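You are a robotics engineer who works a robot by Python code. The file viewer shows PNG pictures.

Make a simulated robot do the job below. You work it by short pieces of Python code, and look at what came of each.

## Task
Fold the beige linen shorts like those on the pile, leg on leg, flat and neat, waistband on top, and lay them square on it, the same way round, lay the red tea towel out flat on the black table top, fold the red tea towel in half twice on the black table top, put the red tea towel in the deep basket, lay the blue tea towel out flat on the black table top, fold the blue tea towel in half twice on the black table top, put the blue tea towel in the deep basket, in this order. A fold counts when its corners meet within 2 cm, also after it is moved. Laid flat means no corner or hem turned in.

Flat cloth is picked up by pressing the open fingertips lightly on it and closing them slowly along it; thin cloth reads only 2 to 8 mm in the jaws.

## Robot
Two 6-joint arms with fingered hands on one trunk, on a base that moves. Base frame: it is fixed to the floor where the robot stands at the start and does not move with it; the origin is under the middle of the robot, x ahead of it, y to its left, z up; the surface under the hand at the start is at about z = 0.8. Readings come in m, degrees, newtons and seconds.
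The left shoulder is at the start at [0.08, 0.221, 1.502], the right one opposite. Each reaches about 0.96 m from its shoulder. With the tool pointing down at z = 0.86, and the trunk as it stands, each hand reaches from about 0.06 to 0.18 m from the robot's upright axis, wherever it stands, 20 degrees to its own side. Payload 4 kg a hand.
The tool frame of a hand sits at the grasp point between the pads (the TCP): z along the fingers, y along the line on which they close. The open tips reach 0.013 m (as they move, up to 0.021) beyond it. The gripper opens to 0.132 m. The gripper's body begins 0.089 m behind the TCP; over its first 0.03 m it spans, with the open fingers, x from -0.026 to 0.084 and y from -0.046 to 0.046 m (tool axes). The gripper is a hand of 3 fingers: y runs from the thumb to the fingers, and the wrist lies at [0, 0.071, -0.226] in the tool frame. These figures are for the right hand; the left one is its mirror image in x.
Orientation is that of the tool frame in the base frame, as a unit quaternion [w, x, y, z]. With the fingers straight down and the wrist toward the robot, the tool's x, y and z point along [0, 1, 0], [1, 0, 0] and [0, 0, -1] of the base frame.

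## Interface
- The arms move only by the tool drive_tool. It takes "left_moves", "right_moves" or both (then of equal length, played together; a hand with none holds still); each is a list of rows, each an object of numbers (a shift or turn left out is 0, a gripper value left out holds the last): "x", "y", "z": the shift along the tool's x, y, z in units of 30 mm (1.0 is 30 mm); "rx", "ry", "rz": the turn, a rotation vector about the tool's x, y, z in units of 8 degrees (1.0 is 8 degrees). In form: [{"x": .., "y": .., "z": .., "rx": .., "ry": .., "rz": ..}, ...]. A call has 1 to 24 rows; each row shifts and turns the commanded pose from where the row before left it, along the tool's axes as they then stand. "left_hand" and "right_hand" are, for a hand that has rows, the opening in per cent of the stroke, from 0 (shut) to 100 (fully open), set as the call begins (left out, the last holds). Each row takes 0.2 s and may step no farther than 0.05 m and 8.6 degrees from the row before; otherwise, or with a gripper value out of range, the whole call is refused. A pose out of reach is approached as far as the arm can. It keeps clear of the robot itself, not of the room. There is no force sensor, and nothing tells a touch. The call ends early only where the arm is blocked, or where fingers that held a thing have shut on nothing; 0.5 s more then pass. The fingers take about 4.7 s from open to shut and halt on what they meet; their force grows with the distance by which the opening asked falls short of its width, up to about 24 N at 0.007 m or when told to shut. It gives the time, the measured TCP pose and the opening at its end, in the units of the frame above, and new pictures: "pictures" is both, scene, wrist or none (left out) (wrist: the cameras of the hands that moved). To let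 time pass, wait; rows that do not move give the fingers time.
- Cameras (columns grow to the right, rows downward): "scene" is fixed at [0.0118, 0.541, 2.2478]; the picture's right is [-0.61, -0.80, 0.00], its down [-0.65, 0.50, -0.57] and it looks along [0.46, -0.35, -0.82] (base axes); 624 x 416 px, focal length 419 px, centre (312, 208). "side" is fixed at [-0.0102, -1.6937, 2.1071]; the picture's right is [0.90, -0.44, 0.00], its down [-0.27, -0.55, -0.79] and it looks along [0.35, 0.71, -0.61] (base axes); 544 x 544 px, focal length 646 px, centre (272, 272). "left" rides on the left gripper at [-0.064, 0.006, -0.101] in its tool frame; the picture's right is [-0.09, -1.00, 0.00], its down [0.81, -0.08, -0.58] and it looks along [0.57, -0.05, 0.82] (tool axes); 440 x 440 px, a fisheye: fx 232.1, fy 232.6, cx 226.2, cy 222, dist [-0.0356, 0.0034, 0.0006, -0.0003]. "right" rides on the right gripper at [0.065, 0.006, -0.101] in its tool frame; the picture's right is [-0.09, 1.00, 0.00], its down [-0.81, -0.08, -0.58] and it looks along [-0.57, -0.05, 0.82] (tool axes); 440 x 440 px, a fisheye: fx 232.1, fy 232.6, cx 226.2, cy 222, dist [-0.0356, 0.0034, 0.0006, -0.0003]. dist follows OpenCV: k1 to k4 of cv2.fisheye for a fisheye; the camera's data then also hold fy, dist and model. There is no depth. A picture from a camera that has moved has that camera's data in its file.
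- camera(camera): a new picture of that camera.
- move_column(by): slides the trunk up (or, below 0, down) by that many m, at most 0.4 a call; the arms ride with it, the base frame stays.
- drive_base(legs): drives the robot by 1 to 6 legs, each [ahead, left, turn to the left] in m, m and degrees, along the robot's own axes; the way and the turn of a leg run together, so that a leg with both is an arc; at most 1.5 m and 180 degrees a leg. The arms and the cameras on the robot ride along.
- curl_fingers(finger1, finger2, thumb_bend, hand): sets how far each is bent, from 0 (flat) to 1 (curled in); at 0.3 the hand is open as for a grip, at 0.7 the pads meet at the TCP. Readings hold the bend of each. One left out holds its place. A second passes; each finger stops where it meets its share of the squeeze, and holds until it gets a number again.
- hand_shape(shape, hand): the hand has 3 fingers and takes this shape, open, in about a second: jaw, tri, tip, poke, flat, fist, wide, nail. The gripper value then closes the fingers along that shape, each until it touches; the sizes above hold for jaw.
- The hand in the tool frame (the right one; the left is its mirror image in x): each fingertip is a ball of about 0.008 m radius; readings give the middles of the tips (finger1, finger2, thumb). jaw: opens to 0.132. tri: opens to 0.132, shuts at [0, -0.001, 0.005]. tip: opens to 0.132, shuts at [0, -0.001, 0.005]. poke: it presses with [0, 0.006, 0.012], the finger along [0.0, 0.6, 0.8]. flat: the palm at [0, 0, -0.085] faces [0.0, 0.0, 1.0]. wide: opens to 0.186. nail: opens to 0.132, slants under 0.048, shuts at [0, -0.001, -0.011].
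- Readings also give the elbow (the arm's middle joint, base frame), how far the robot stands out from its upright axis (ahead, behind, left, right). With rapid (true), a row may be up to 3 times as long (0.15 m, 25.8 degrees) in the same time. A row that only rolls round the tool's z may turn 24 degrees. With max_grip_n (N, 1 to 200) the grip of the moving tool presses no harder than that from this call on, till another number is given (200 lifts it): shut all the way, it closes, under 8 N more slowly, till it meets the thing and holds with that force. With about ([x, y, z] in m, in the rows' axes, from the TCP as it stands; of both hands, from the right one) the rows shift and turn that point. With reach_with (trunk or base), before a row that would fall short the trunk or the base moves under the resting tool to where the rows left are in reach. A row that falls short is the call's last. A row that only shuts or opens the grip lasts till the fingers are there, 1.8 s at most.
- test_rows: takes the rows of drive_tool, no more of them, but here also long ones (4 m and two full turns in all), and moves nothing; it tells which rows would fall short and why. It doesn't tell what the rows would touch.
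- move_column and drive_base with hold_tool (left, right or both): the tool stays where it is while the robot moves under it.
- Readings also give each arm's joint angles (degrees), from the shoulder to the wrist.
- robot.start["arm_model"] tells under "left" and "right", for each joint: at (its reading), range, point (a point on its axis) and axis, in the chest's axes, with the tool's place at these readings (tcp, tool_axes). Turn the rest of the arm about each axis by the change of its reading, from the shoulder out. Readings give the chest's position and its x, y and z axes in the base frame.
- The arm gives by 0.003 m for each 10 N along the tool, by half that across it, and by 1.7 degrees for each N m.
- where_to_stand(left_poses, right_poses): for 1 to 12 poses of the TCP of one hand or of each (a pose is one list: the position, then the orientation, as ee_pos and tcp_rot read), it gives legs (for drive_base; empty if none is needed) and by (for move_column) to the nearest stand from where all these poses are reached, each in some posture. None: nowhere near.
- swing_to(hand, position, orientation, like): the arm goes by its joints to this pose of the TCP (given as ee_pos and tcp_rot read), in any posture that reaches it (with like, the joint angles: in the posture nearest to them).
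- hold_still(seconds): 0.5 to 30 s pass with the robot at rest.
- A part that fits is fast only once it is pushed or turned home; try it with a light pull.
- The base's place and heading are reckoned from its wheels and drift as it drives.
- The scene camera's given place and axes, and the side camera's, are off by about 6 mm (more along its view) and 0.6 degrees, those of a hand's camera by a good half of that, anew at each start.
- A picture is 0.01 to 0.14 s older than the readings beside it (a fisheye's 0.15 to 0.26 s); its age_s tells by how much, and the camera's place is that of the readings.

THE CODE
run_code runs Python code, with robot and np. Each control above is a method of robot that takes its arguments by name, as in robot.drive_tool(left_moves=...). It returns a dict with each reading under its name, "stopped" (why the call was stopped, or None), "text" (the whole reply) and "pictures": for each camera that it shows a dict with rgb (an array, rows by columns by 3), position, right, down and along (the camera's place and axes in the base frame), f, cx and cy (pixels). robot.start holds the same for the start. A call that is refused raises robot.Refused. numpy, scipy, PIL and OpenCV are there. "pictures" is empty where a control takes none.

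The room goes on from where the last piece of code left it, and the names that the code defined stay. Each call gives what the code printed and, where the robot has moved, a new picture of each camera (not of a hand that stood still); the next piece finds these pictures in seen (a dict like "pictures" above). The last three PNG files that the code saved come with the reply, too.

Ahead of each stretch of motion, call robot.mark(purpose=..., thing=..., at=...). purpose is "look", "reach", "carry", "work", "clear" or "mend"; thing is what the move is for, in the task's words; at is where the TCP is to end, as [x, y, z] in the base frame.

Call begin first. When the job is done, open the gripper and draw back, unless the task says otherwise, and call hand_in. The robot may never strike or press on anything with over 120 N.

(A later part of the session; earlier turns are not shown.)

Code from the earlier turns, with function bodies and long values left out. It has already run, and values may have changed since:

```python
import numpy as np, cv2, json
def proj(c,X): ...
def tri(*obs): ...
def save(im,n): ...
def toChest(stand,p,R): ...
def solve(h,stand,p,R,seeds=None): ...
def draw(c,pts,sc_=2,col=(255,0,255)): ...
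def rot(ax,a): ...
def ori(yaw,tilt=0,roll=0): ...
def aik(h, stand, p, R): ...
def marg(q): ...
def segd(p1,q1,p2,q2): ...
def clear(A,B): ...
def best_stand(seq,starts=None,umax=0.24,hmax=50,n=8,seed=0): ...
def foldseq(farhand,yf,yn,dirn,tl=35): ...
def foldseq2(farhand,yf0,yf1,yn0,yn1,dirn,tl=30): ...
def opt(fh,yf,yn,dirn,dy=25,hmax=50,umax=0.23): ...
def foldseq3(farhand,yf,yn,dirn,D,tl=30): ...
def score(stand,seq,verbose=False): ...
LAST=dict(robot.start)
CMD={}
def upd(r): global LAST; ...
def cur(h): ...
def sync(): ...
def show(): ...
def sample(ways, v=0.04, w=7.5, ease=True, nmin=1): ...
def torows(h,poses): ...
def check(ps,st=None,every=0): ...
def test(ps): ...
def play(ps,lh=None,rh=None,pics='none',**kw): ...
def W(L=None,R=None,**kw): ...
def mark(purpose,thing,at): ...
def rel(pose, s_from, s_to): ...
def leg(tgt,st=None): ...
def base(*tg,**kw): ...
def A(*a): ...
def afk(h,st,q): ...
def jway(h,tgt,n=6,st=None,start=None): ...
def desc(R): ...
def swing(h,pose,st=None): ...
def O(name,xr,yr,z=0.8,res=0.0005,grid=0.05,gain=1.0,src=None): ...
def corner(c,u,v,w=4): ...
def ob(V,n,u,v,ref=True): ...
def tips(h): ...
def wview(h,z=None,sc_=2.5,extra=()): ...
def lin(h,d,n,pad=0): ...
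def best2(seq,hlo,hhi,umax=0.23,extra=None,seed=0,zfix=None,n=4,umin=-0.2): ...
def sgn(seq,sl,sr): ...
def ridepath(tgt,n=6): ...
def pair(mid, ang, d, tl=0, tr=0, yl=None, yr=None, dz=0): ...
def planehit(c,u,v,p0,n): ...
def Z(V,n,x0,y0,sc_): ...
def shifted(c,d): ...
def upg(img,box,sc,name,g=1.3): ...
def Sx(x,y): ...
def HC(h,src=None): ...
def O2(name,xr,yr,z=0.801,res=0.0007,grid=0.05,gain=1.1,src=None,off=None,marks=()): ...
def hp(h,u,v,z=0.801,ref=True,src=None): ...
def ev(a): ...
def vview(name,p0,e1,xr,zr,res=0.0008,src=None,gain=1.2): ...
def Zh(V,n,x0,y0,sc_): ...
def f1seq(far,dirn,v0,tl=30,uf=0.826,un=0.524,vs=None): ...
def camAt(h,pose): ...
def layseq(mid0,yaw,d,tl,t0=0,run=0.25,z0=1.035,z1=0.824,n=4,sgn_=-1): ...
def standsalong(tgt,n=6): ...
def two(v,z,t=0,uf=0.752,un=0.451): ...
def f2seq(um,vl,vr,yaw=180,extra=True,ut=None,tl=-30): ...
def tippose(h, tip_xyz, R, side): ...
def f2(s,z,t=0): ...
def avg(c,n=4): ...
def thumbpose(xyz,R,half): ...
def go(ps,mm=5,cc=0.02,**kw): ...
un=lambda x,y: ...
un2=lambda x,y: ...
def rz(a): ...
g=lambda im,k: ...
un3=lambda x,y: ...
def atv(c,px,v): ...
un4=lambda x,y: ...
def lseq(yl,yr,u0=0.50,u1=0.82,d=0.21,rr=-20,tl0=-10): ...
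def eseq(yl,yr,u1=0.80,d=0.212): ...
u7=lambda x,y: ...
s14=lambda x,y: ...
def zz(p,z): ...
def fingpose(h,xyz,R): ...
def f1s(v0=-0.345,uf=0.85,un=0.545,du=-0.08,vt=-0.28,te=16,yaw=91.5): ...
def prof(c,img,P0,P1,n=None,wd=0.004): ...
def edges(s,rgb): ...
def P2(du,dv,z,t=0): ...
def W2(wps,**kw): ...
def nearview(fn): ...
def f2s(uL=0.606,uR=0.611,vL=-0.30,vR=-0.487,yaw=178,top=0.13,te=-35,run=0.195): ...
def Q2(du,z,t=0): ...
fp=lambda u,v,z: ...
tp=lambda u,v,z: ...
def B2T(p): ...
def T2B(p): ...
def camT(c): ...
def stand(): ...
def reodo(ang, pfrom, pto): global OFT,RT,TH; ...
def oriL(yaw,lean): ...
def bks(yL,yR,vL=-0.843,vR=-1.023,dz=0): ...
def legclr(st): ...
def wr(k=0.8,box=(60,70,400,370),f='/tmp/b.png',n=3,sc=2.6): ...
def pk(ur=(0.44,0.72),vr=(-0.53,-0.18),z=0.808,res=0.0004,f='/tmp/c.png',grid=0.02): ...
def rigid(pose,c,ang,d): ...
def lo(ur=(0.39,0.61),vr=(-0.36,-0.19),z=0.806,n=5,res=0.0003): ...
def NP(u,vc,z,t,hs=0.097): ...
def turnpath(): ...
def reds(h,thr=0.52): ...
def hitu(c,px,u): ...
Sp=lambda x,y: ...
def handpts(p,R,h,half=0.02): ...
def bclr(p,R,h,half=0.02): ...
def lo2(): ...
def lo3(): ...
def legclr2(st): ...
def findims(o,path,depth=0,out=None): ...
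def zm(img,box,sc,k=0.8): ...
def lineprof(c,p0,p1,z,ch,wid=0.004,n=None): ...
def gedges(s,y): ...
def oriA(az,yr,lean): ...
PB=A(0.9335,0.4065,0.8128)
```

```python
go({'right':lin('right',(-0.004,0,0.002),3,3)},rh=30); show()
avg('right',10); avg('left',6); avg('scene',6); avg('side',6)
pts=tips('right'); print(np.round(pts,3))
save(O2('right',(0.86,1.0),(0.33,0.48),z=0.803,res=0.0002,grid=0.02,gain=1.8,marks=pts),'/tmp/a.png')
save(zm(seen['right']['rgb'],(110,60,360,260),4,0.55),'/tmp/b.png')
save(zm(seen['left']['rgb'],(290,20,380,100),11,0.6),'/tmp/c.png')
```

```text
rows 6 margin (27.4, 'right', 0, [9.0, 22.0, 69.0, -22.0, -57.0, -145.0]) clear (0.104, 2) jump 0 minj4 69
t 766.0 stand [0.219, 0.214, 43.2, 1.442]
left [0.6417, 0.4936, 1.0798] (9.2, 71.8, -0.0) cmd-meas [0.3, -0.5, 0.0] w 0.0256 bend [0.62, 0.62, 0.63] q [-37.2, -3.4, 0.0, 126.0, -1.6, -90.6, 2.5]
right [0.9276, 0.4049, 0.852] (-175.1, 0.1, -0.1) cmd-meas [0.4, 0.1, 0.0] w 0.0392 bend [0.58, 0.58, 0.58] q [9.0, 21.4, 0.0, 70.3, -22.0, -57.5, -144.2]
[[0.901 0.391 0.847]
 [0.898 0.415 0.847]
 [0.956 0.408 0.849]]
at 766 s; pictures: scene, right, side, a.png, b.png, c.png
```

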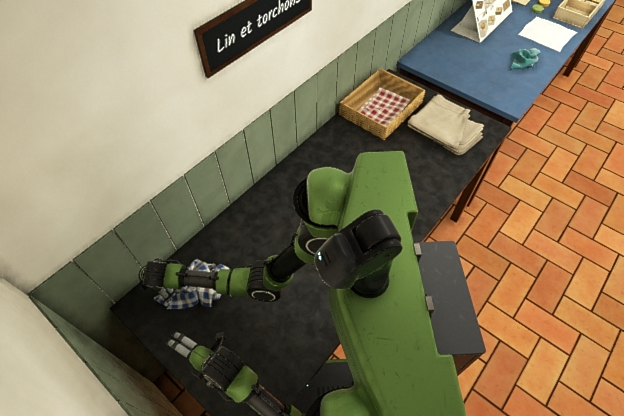

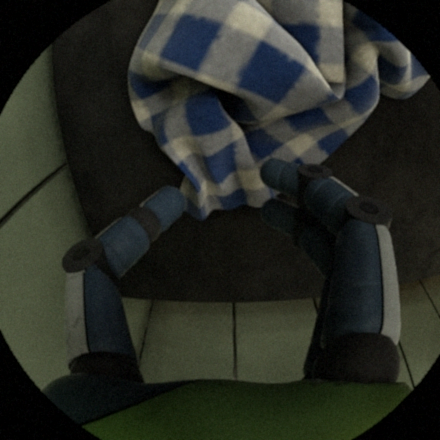

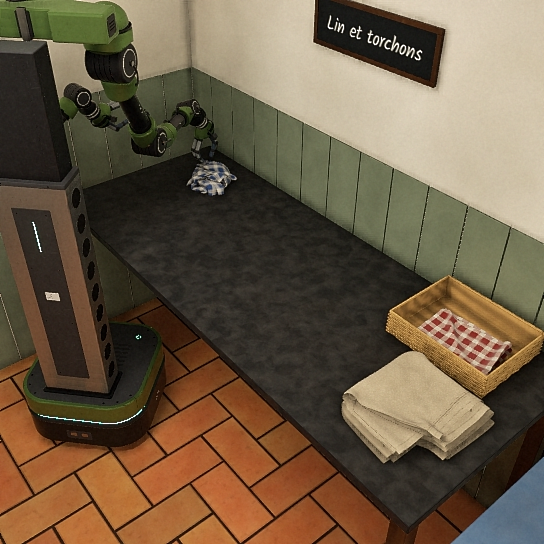

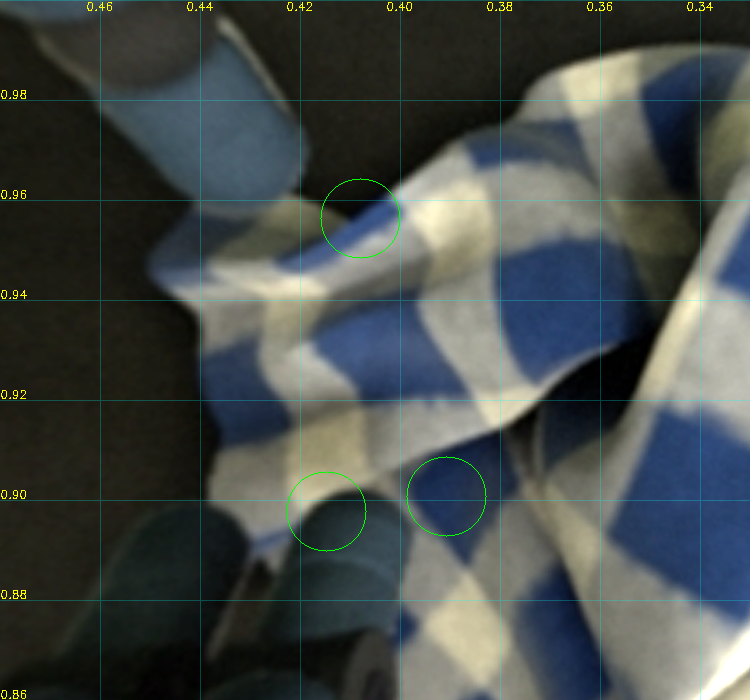

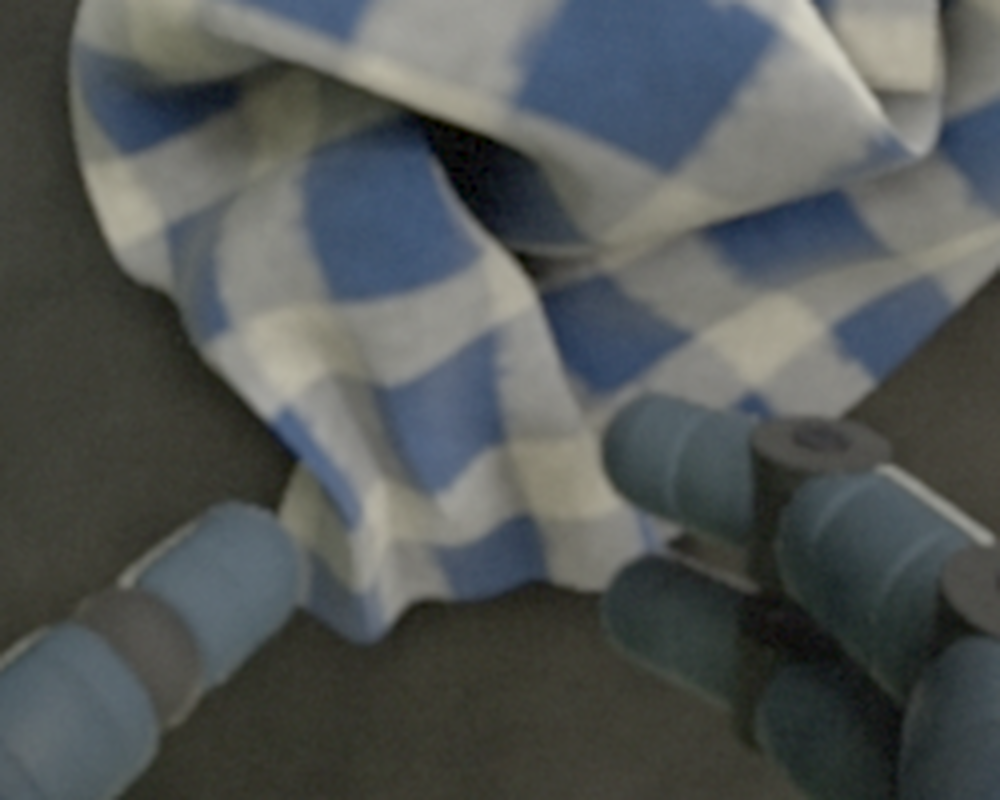

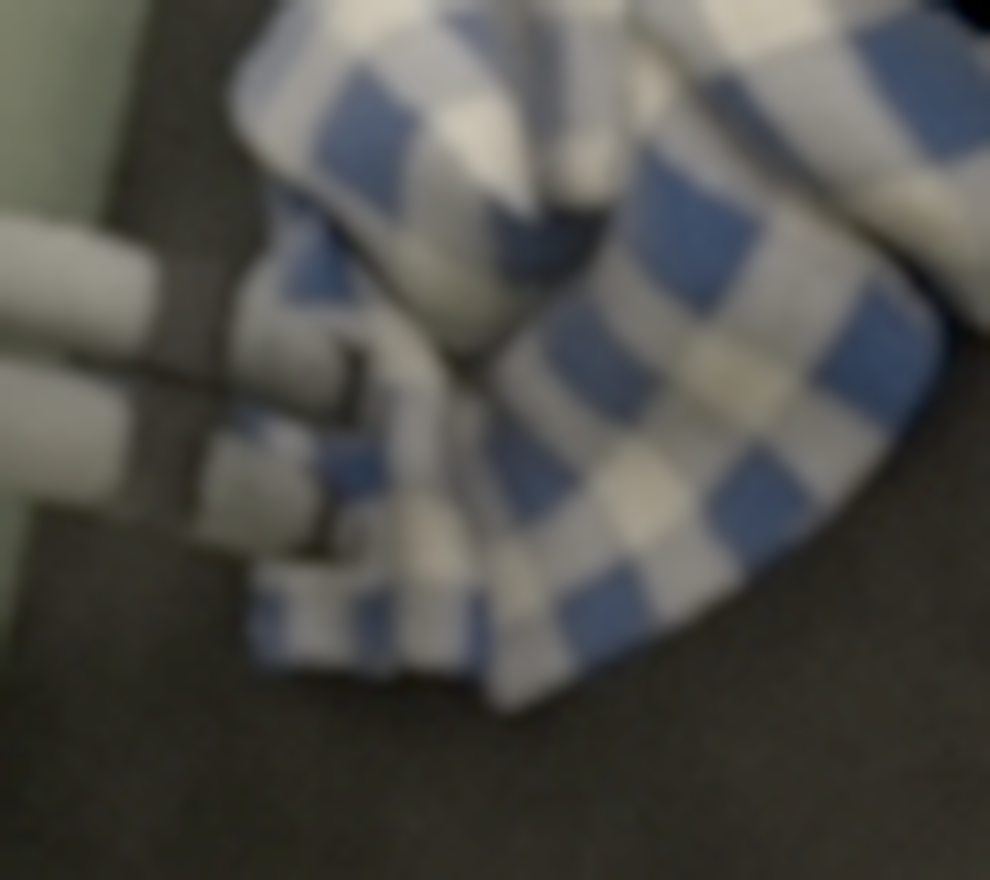

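```python
PB=A(0.9295,0.4115,0.8132)
mark('mend',"blue tea towel's corner, wider pinch",PB)
go(W(R=[(PB,ori(186,0))],v=0.014)); show()
go({'right':lin('right',(0,0,0),1,8)},rh=0,max_grip_n=14); show(); print(LAST['right_fingertips'])
avg('right',10); avg('left',6)
save(zm(seen['right']['rgb'],(130,100,340,280),5,0.5),'/tmp/b.png')
```

```text
rows 5 margin (27.8, 'right', 0, [9.0, 21.0, 68.0, -22.0, -56.0, -144.0]) clear (0.102, 4) jump 3 minj4 60
t 767.3 stand [0.219, 0.214, 43.2, 1.442]
left [0.6412, 0.4933, 1.0801] (9.3, 71.9, -0.0) cmd-meas [0.9, -0.3, -0.3] w 0.0256 bend [0.62, 0.62, 0.63] q [-37.2, -3.4, 0.0, 126.0, -1.6, -90.5, 2.5]
right [0.9295, 0.412, 0.8161] (-174.1, 0.2, -0.1) cmd-meas [-0.0, -0.5, -2.9] w 0.0397 bend [0.58, 0.58, 0.58] q [8.6, 23.6, 0.0, 60.9, -23.5, -50.8, -141.6]
rows 9 margin (30.4, 'right', 8, [9.0, 23.0, 60.0, -23.0, -50.0, -142.0]) clear (0.102, 8) jump 0 minj4 60
t 771.5 stand [0.219, 0.214, 43.2, 1.442]
left [0.6413, 0.4937, 1.0799] (9.2, 72.0, -0.0) cmd-meas [0.8, -0.7, -0.1] w 0.0256 bend [0.62, 0.62, 0.63] q [-37.2, -3.4, 0.0, 125.9, -1.6, -90.5, 2.5]
right [0.9296, 0.4127, 0.8166] (-174.1, 0.2, -0.1) cmd-meas [-0.1, -1.2, -3.4] w 0.0 bend [0.7, 0.7, 0.7] q [8.6, 23.6, 0.0, 61.0, -23.6, -50.8, -141.4]
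[[0.012, 0.0069, 0.0067], [-0.0121, 0.0081, 0.005], [-0.0008, -0.0047, 0.0044]]
at 772 s; pictures: scene, right, side, b.png
```

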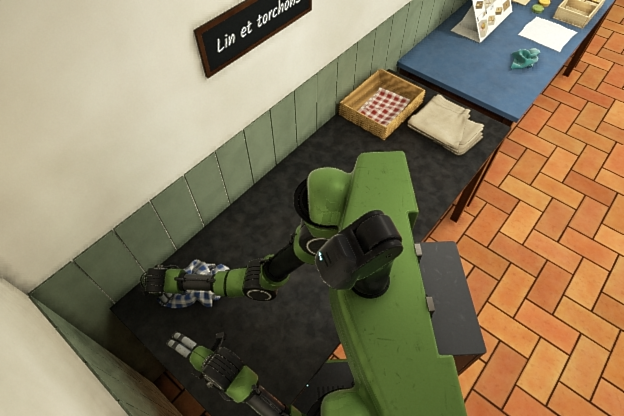

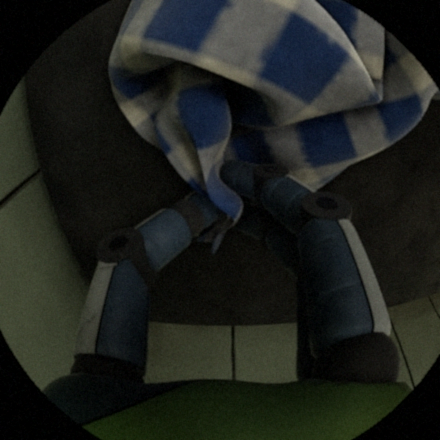

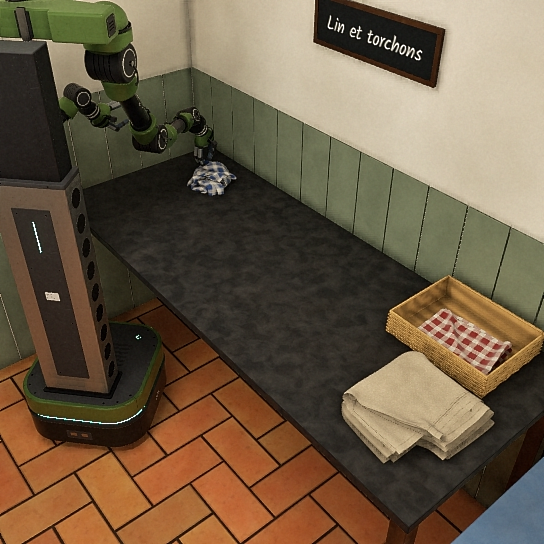

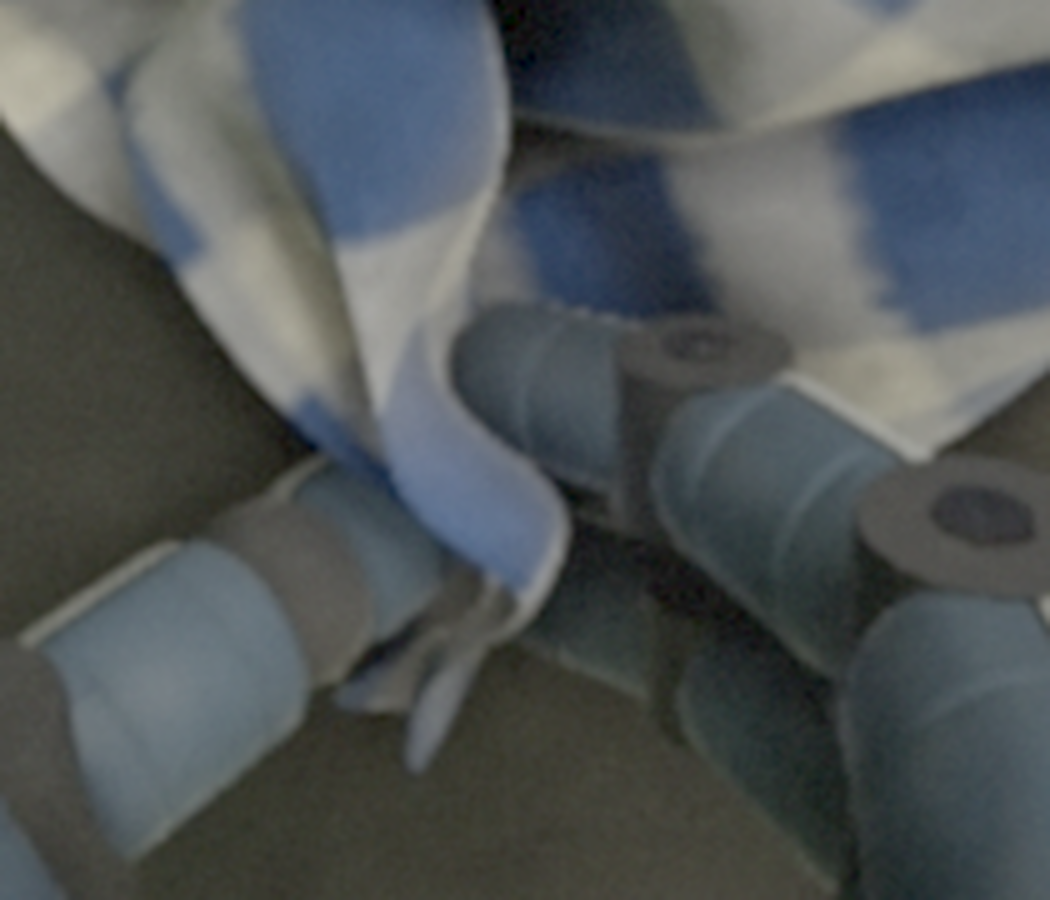

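```python
wp=[(A(0.925,0.40,0.90),ori(180,-3)),(A(0.91,0.37,1.03),oriA(22,135,18)),(A(0.89,0.33,1.20),oriA(20,108,45)),(A(0.88,0.29,1.42),oriA(18,88,76))]
ps=W(R=wp,v=0.04,w=7)
check(ps,every=3)
S3=(-0.13,-0.21,0,1.442)
for u_,v_,z_ in ((0.50,-0.30,1.42),(0.46,-0.28,1.42)):
  for ln in (60,75):
    print(aik('right',S3,A(u_,v_,z_),oriA(10,80,ln))[0].round(0))
print(rel(wp[-1],stand(),S3)[0].round(3), rel(CMD['left'],stand(),S3)[0].round(3))
```

```text
0 {'right': [8.0, 22.0, 65.0, -24.0, -53.0, -141.0]} 0.099
3 {'right': [8.0, 16.0, 89.0, -29.0, -69.0, -134.0]} 0.102
6 {'right': [6.0, 13.0, 108.0, -38.0, -81.0, -122.0]} 0.124
9 {'right': [5.0, 11.0, 123.0, -46.0, -88.0, -110.0]} 0.138
12 {'right': [4.0, 14.0, 134.0, -54.0, -95.0, -101.0]} 0.139
15 {'right': [4.0, 21.0, 143.0, -58.0, -98.0, -96.0]} 0.139
18 {'right': [4.0, 30.0, 146.0, -61.0, -100.0, -94.0]} 0.12
rows 19 margin (1.5, 'right', 18, [4.0, 30.0, 146.0, -61.0, -100.0, -94.0]) clear (0.098, 1) jump 9 minj4 65
[ -26.   46.  125.  -57. -114.  -95.]
[ -27.   36.  131.  -55. -101.  -81.]
[ -31.   45.  130.  -64. -117.  -98.]
[ -33.   35.  136.  -62. -104.  -84.]
[ 0.404 -0.607  1.42 ] [ 0.37  -0.297  1.08 ]
at 772 s; pictures: none, as the robot has not moved
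```

```python
wp=[(A(0.925,0.40,0.90),ori(180,-3)),(A(0.915,0.375,1.03),oriA(22,135,18)),(A(0.915,0.345,1.20),oriA(21,108,46)),(A(0.93,0.32,1.42),oriA(20,88,78))]
ps=W(R=wp,v=0.035,w=7)
mark('carry',"blue tea towel, hung from its corner",wp[-1][0])
go(ps); show()
```

```text
rows 21 margin (10.3, 'right', 19, [6.0, 30.0, 137.0, -56.0, -94.0, -87.0]) clear (0.098, 1) jump 8 minj4 65
t 776.3 stand [0.219, 0.214, 43.2, 1.442]
left [0.6417, 0.4935, 1.0798] (9.3, 71.9, -0.0) cmd-meas [0.4, -0.4, 0.0] w 0.0256 bend [0.62, 0.62, 0.63] q [-37.2, -3.4, 0.0, 126.0, -1.6, -90.5, 2.5]
right [0.9293, 0.3207, 1.4203] (101.5, 35.2, -75.2) cmd-meas [0.7, -0.7, -0.3] w 0.0 bend [0.7, 0.7, 0.7] q [5.8, 31.7, 0.0, 136.9, -57.0, -94.2, -86.6]
at 776 s; pictures: scene, right, side
```

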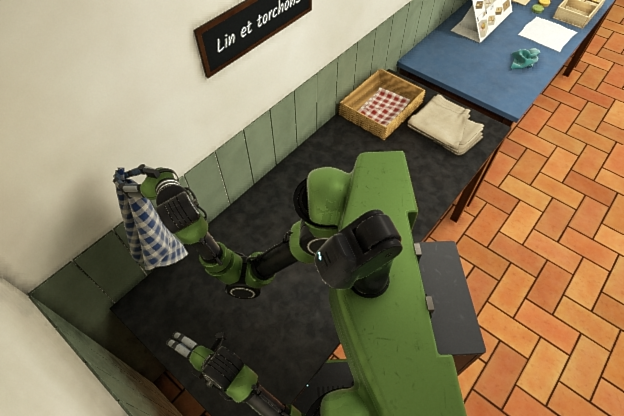

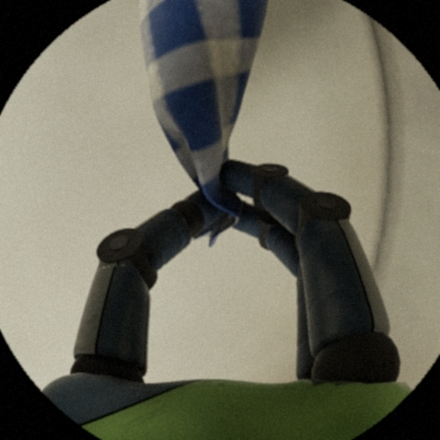

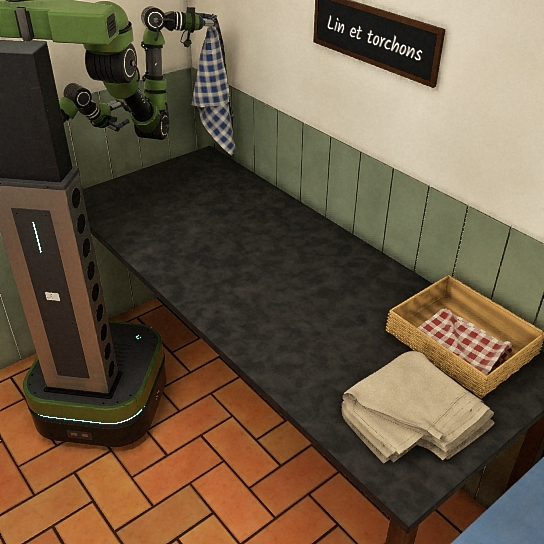

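```python
for c in ('scene','side','left'): avg(c,6)
a1=zm(seen['scene']['rgb'],(100,155,210,285),6,0.9); a2=zm(seen['side']['rgb'],(170,5,260,165),780/160,0.9)
save(np.hstack([a1,a2[:780]]),'/tmp/a.png')
save(zm(seen['left']['rgb'],(0,0,440,440),2,0.7),'/tmp/b.png')
```

```text
at 781 s; pictures: a.png, b.png
```

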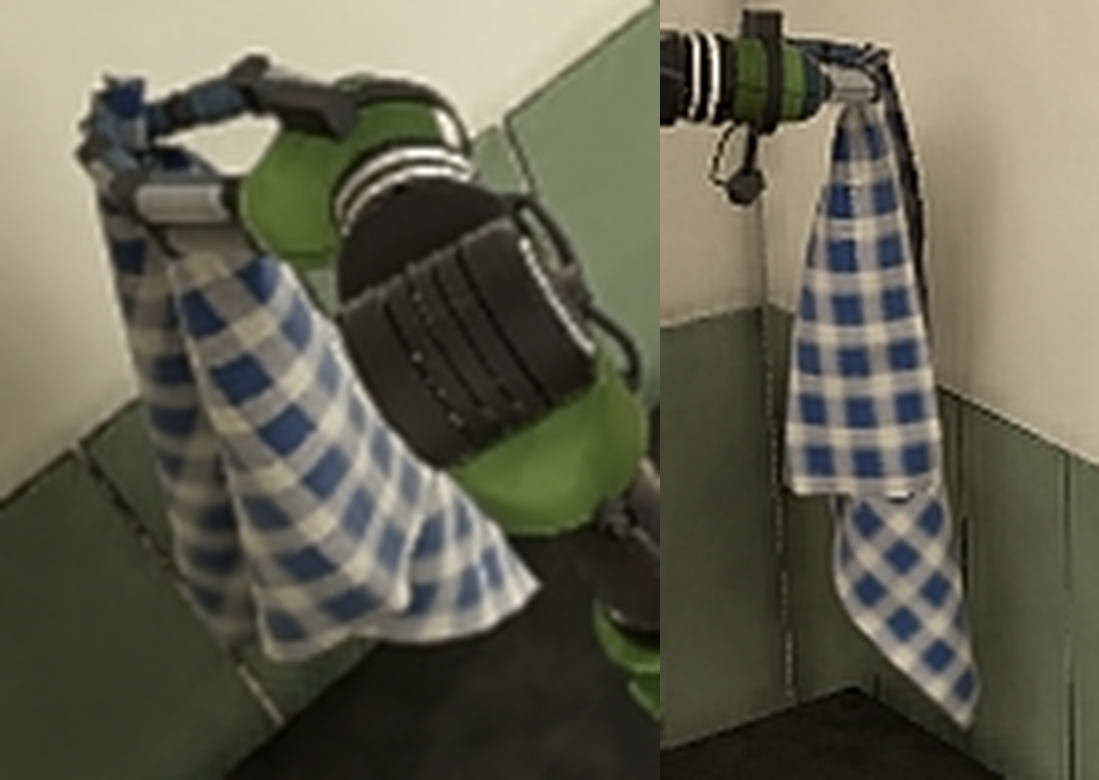

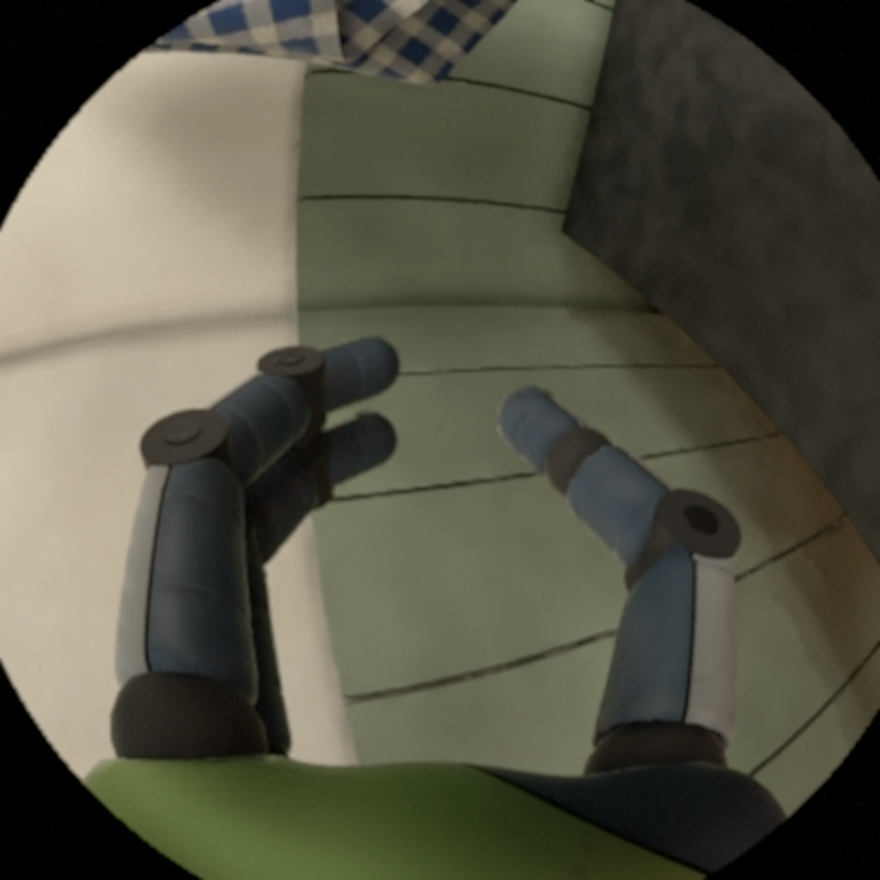

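```python
cS=camT(seen['scene']); cD=camT(seen['side']); cL=HC('left')
print('C1?',tri((cL,216,41.5),(cD,205.9,121.9),(cS,139.2,261.7)))
print('C1 l+s',tri((cL,216,41.5),(cS,139.2,261.7)))
print('diag',tri((cD,(970-660)/4.875+170,728/4.875+5),(cS,541/6+100,583/6+155)))
print('front left bottom',tri((cD,(785-660)/4.875+170,490/4.875+5),(cS,268/6+100,658/6+155),(cL,170,30)))
save(zm(seen['left']['rgb'],(70,0,280,60),5.5,0.7),'/tmp/b.png')
```

```text
C1? (array([0.95715329, 0.40629236, 1.01194391]), [0.0022, 0.0212, 0.0214])
C1 l+s (array([0.98621163, 0.40308535, 1.00535607]), [0.0049, 0.0049])
diag (array([0.94733106, 0.24439266, 0.91459423]), [0.0063, 0.0063])
front left bottom (array([0.89775984, 0.39967135, 1.09108733]), [0.0083, 0.0077, 0.0044])
at 781 s; pictures: b.png
```

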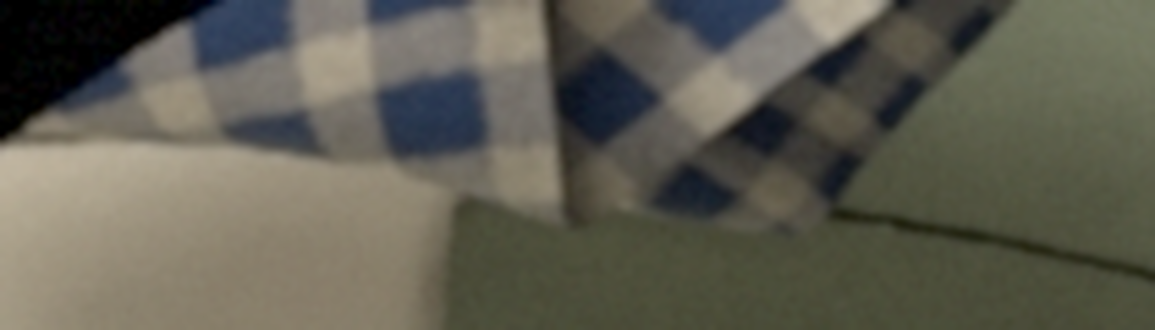

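```python
S2=(-0.15,-0.21,0,1.442)
ridepath(S2[:3],3)
Rh=(A(0.51,-0.225,1.42),oriA(62,88,78)); Lh=(A(0.42,0.09,1.10),oriA(-35,0,62)@rot('z',0))
score(S2,[(Lh,Rh)],True)
for yr in (-90,-60,-30,0,30,60,90):
    print(yr,aik('left',S2,A(0.44,0.05,1.06),oriA(-45,yr,65))[0].round(0),aik('left',S2,A(0.48,-0.10,1.02),oriA(-70,yr,60))[0].round(0))
```

```text
[0.22, 0.21, 43.2, 1.44] [[0.642, 0.493, 1.08], [0.93, 0.32, 1.42]]
[0.13, 0.04, 28.8, 1.44] [[0.613, 0.208, 1.08], [0.848, -0.031, 1.42]]
[0.01, -0.1, 14.4, 1.44] [[0.513, -0.061, 1.08], [0.682, -0.351, 1.42]]
[-0.15, -0.21, -0.0, 1.44] [[0.35, -0.297, 1.08], [0.441, -0.62, 1.42]]
{'left': [26.0, 10.0, 119.0, 22.0, -116.0, -49.0], 'right': [-6.0, 36.0, 122.0, 15.0, -80.0, -102.0]} clr 0.301
-90 [  23.   -5.  116.   34.  -47. -140.] [   7.    6.  100.   41.  -50. -153.]
-60 [  22.   -1.  118.   19.  -68. -106.] [   5.    9.  102.   22.  -67. -117.]
-30 [ 22.   4. 116.  17. -90. -81.] [  4.  14.  99.  17. -87. -91.]
0 [  23.   10.  110.   25. -108.  -58.] [   5.   19.   92.   20. -105.  -68.]
30 [  25.   14.  103.   39. -120.  -32.] [   6.   24.   83.   31. -118.  -44.]
60 [  27.   15.   97.   58. -124.   -3.] [   8.   27.   75.   48. -124.  -17.]
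90 [  30.   15.   92.   77. -120.   25.] [  10.   28.   68.   67. -124.   13.]
at 781 s; pictures: none, as the robot has not moved
```

```python
mark('carry',"blue tea towel, to the middle of the table",A(0.51,-0.225,1.42))
base(S2[:3]); show()
for c in ('scene','side','left'): avg(c,6)
```

```text
legs [[-0.5108, -0.2649, -43.2]] -> [-0.155, -0.219, -0.1, 1.442]
t 784.5 stand [-0.155, -0.219, -0.1, 1.442]
left [0.3432, -0.303, 1.0801] (-34.3, 71.9, 0.0) cmd-meas [0.0, 0.0, 0.0] w 0.0256 bend [0.62, 0.62, 0.63] q [-37.3, -3.4, 0.0, 126.0, -1.6, -90.6, 2.6]
right [0.4322, -0.6267, 1.4203] (56.6, 38.1, -74.7) cmd-meas [0.0, 0.0, 0.0] w 0.0 bend [0.7, 0.7, 0.7] q [5.6, 31.7, 0.0, 136.8, -57.6, -94.3, -86.4]
at 787 s; pictures: scene, right, left, side
```

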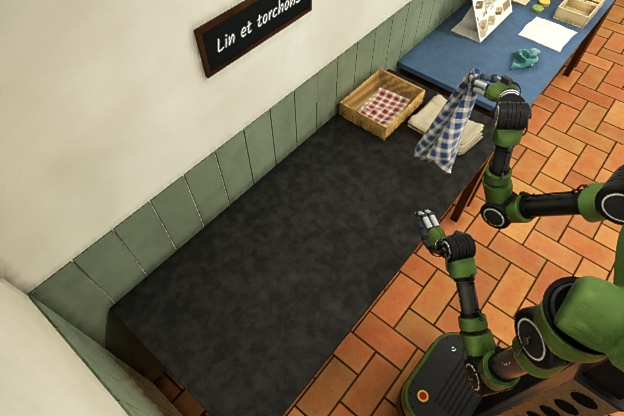

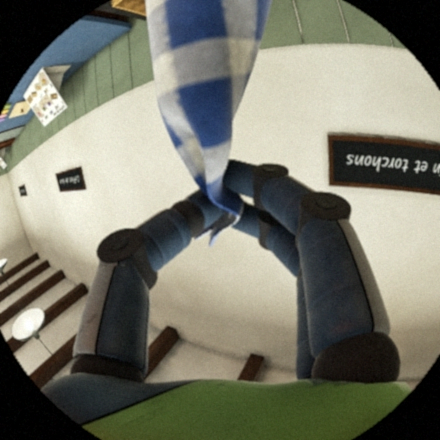

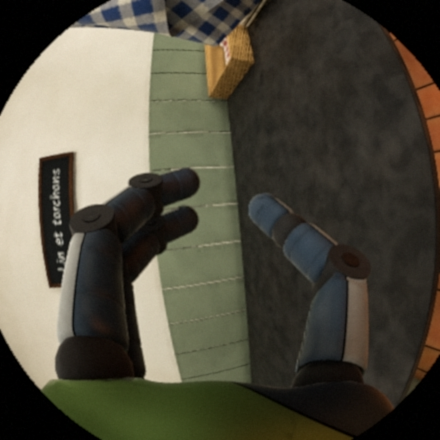

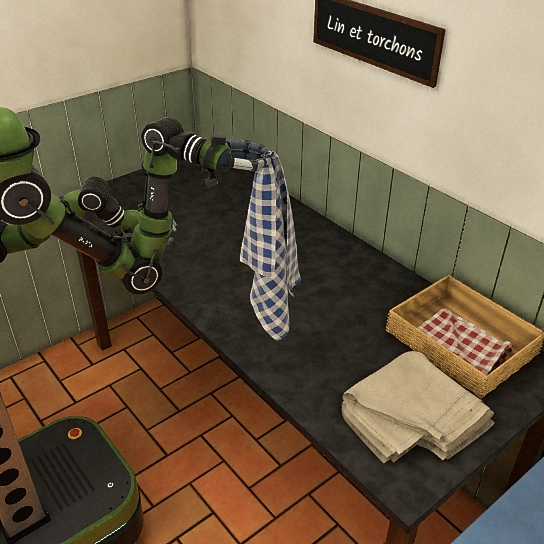

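```python
a1=zm(seen['scene']['rgb'],(400,60,500,180),7.5,0.9); a2=zm(seen['side']['rgb'],(220,145,320,345),4.5,0.9)
save(np.hstack([a1,a2]),'/tmp/a.png')
save(zm(seen['left']['rgb'],(70,0,280,70),5.5,0.7),'/tmp/b.png')
```

```text
at 787 s; pictures: a.png, b.png
```

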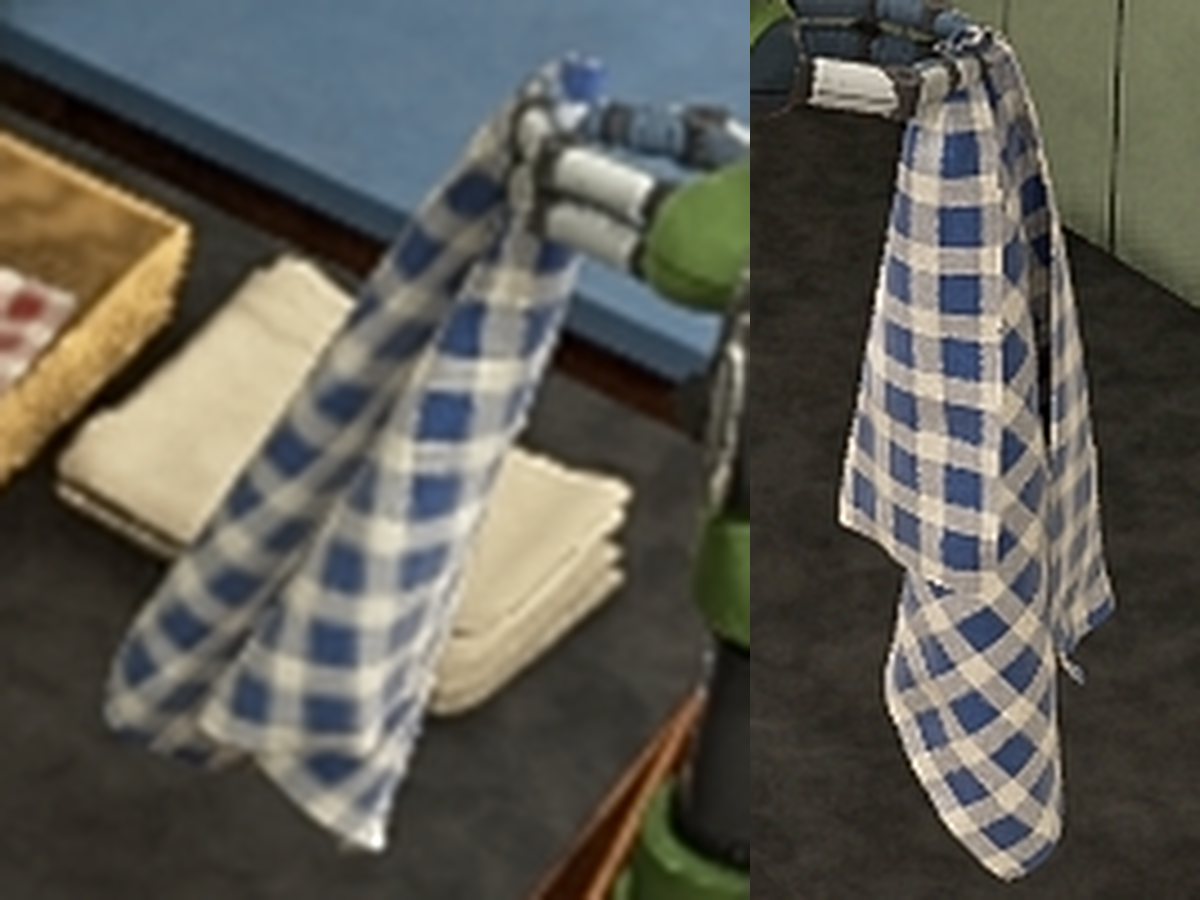

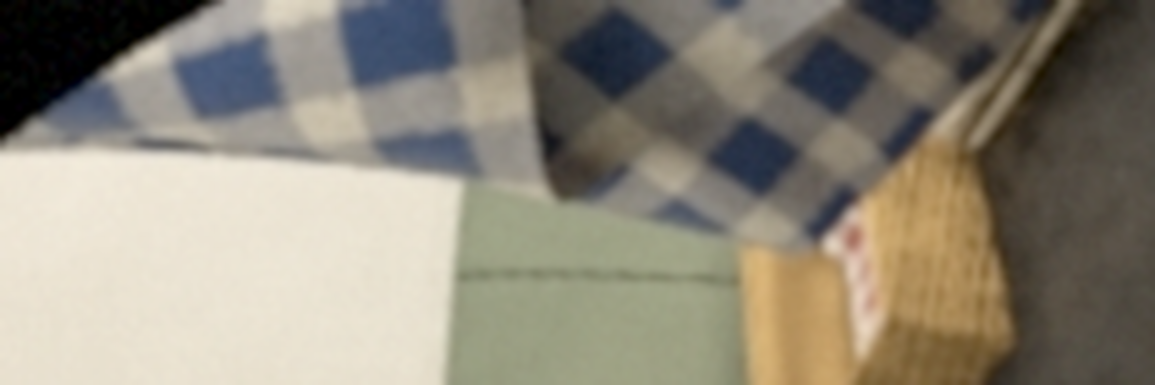

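```python
cS=camT(seen['scene']); cD=camT(seen['side']); cL=HC('left')
sdp={'a':(301.1,279.0),'b':(293.8,296.6),'c':(289.3,289.4),'diag':(278,340.6)}
scp={'p':(414.3,155.3),'q':(420.7,159.3),'r':(428,162.4),'diag':(451,173.5)}
for k,p in sdp.items():
    X,e=tri((cD,*p),(cL,220,44.5)); print(k,'left',X.round(3),e,round(np.linalg.norm(X-cur('right')[0]),3))
    for m,q in scp.items():
        X,e=tri((cD,*p),(cS,*q))
        if e[0]<0.012: print('   ',k,m,X.round(3),e,round(np.linalg.norm(X-cur('right')[0]),3),proj(cL,X).round(0))
print(proj(cS,cur('right')[0]),proj(cD,cur('right')[0]))
save(zm(avg('side',12)['rgb'],(265,230,315,310),12,0.8),'/tmp/a.png')
```

```text
a left [ 0.56  -0.611  0.997] [0.0084, 0.0084] 0.442
    a p [ 0.555 -0.607  0.999] [0.0108, 0.0108] 0.439 [216.  46.]
b left [ 0.54  -0.614  0.979] [0.0177, 0.0177] 0.454
    b p [ 0.542 -0.619  0.968] [0.0119, 0.0119] 0.465 [233.  40.]
    b q [ 0.524 -0.624  0.97 ] [0.0017, 0.0017] 0.459 [235.  32.]
c left [ 0.532 -0.6    0.99 ] [0.0098, 0.0098] 0.443
    c p [ 0.537 -0.604  0.986] [0.0109, 0.0109] 0.448 [226.  43.]
    c q [ 0.519 -0.609  0.988] [0.0025, 0.0025] 0.441 [228.  35.]
diag left [ 0.491 -0.63   0.938] [0.0817, 0.0817] 0.486
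    diag diag [ 0.409 -0.689  0.917] [0.0071, 0.0071] 0.508 [282. -18.]
[477.25472955  75.57971974] [267.11289184 160.05510507]
at 791 s; pictures: a.png
```

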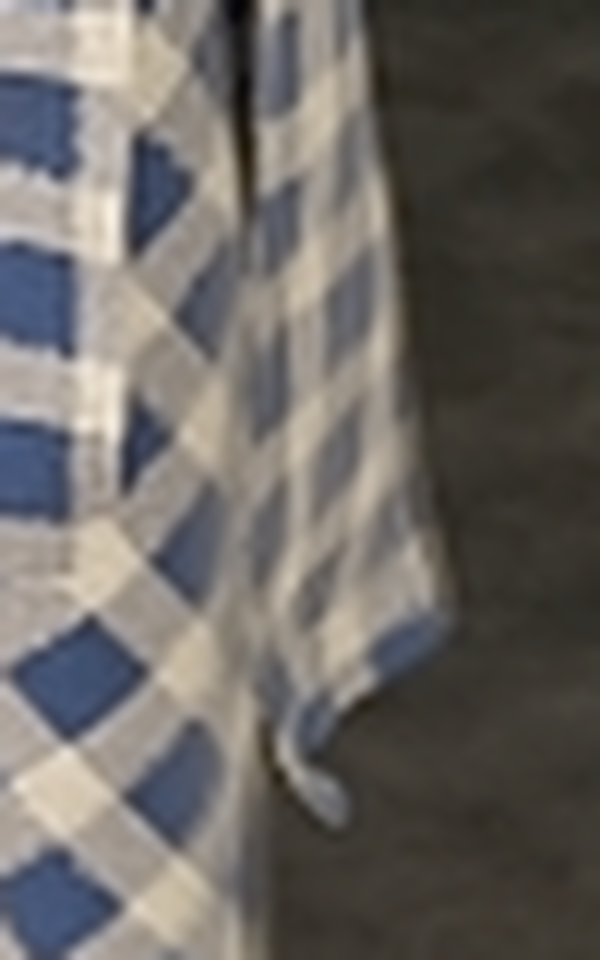

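```python
st=stand(); res=[]
for phi in (90,105,120,135):
  best=None
  for u_ in (0.45,0.5,0.55):
    for v_ in (-0.45,-0.38,-0.3,-0.22,-0.15):
      for ln in (50,65,78):
        Rr=(A(u_,v_,1.41),oriA(phi,88,ln)); qr=aik('right',st,*Rr)[0]
        pc=Rr[0]+rot('z',phi+23)@A(0.092,-0.008,-0.445)
        for dv in (0,20):
          for lnl in (45,60,75):
            for yr in (-90,-75,90):
              ql=aik('left',st,pc,oriA(phi+128+dv,yr,lnl))[0]
              m=min(marg(qr),marg(ql),qr[2]-25,ql[2]-25)
              res.append((round(m,1),phi,u_,v_,ln,dv,lnl,yr,qr.round(0).tolist(),ql.round(0).tolist()))
for phi in (90,105,120,135):
  for dv in (0,20):
    print(max([r for r in res if r[1]==phi and r[5]==dv]))
```

```text
(21.1, 90, 0.45, -0.3, 78, 0, 45, -90, [10.0, 39.0, 113.0, 58.0, -86.0, -121.0], [-6.0, 33.0, 59.0, 57.0, -88.0, 151.0])
(19.2, 90, 0.5, -0.15, 78, 20, 45, -90, [-8.0, 43.0, 103.0, 43.0, -75.0, -119.0], [11.0, 33.0, 59.0, 57.0, -85.0, 153.0])
(np.float64(20.8), 105, 0.55, -0.22, 78, 0, 45, -90, [1.0, 55.0, 76.0, 66.0, -79.0, -141.0], [3.0, 40.0, 46.0, 57.0, -79.0, 150.0])
(20.3, 105, 0.45, -0.38, 78, 20, 45, -75, [18.0, 46.0, 95.0, 78.0, -94.0, -134.0], [-18.0, 14.0, 90.0, 28.0, -64.0, -152.0])
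(14.2, 120, 0.55, -0.15, 78, 0, 60, -90, [-6.0, 66.0, 53.0, 73.0, -81.0, -155.0], [12.0, 33.0, 51.0, 68.0, -79.0, 158.0])
(21.0, 120, 0.45, -0.22, 78, 20, 45, -75, [1.0, 50.0, 87.0, 76.0, -91.0, -138.0], [-1.0, 2.0, 105.0, 28.0, -67.0, -151.0])
(16.0, 135, 0.45, -0.22, 78, 0, 45, -75, [-1.0, 58.0, 70.0, 84.0, -99.0, -149.0], [-4.0, 2.0, 105.0, 30.0, -69.0, -154.0])
(21.1, 135, 0.45, -0.15, 78, 20, 60, -75, [-8.0, 59.0, 69.0, 80.0, -94.0, -149.0], [10.0, -7.0, 108.0, 41.0, -57.0, -149.0])
at 791 s; pictures: none, as the robot has not moved
```

```python
Rw=[(A(0.49,-0.55,1.42),oriA(15,88,78)),(A(0.51,-0.44,1.415),oriA(55,88,78)),(A(0.505,-0.33,1.41),oriA(95,88,78)),(A(0.49,-0.24,1.41),oriA(130,88,78))]
Lw=[(A(0.39,-0.20,1.08),oriA(-44,-22,68)),(A(0.42,-0.10,1.07),oriA(-58,-42,64)),(A(0.43,-0.04,1.06),oriA(-74,-58,61)),(A(0.425,-0.02,1.05),oriA(-88,-70,58))]
ps=W(L=Lw,R=Rw,v=0.035,w=6.5)
check(ps,every=4)
```

```text
0 {'left': [-36.0, -4.0, 126.0, -1.0, -90.0, -1.0], 'right': [6.0, 31.0, 137.0, -53.0, -93.0, -87.0]} 0.143
4 {'left': [-22.0, -4.0, 127.0, 0.0, -91.0, -29.0], 'right': [14.0, 31.0, 136.0, -22.0, -89.0, -92.0]} 0.253
8 {'left': [-8.0, -2.0, 125.0, 5.0, -88.0, -58.0], 'right': [19.0, 33.0, 131.0, 8.0, -84.0, -98.0]} 0.302
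12 {'left': [4.0, 1.0, 120.0, 13.0, -83.0, -86.0], 'right': [19.0, 36.0, 121.0, 33.0, -81.0, -109.0]} 0.302
16 {'left': [13.0, 5.0, 114.0, 25.0, -80.0, -111.0], 'right': [16.0, 42.0, 107.0, 54.0, -82.0, -122.0]} 0.302
20 {'left': [18.0, 9.0, 107.0, 35.0, -80.0, -132.0], 'right': [10.0, 50.0, 88.0, 71.0, -87.0, -137.0]} 0.302
24 {'left': [20.0, 13.0, 101.0, 44.0, -82.0, -150.0], 'right': [2.0, 60.0, 65.0, 81.0, -96.0, -151.0]} 0.302
25 {'left': [20.0, 13.0, 100.0, 45.0, -82.0, -151.0], 'right': [1.0, 61.0, 63.0, 82.0, -97.0, -153.0]} 0.302
rows 26 margin (9.5, 'right', 1, [8.0, 31.0, 138.0, -46.0, -92.0, -88.0]) clear (0.143, 0) jump 8 minj4 63
at 791 s; pictures: none, as the robot has not moved
```

```python
mark('reach',"blue tea towel's second corner",A(0.41,-0.19,0.97))
go(ps,lh=22); upd(robot.hold_still(seconds=1.0)); show()
for c in ('scene','side','left'): avg(c,6)
save(zm(seen['left']['rgb'],(0,0,440,440),2.2,0.75),'/tmp/b.png')
p=proj(camT(seen['scene']),A(0.47,-0.22,1.1)); q=proj(camT(seen['side']),A(0.47,-0.22,1.1)); print(p,q)
p=p.astype(int); q=q.astype(int)
save(np.hstack([zm(seen['scene']['rgb'],(p[0]-50,p[1]-60,p[0]+50,p[1]+60),7.5,0.9),zm(seen['side']['rgb'],(q[0]-50,q[1]-90,q[0]+50,q[1]+60),6,0.9)]),'/tmp/a.png')
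```

```text
rows 26 margin (9.5, 'right', 1, [8.0, 31.0, 138.0, -46.0, -92.0, -88.0]) clear (0.143, 0) jump 8 minj4 63
t 800.1 stand [-0.155, -0.219, -0.1, 1.442]
left [0.4262, -0.0198, 1.0487] (-143.1, 42.4, 44.3) cmd-meas [-1.2, -0.2, 1.3] w 0.0283 bend [0.61, 0.61, 0.62] q [19.9, 13.2, 0.0, 100.8, 44.3, -81.9, -150.7]
right [0.4912, -0.2397, 1.4098] (-151.4, 42.9, -73.8) cmd-meas [-1.2, -0.3, 0.2] w 0.0 bend [0.7, 0.7, 0.7] q [1.3, 61.4, 0.0, 63.7, 81.6, -96.3, -151.5]
[378.08573911 210.77829273] [192.28905978 202.80908572]
at 802 s; pictures: scene, right, left, side, b.png, a.png
```

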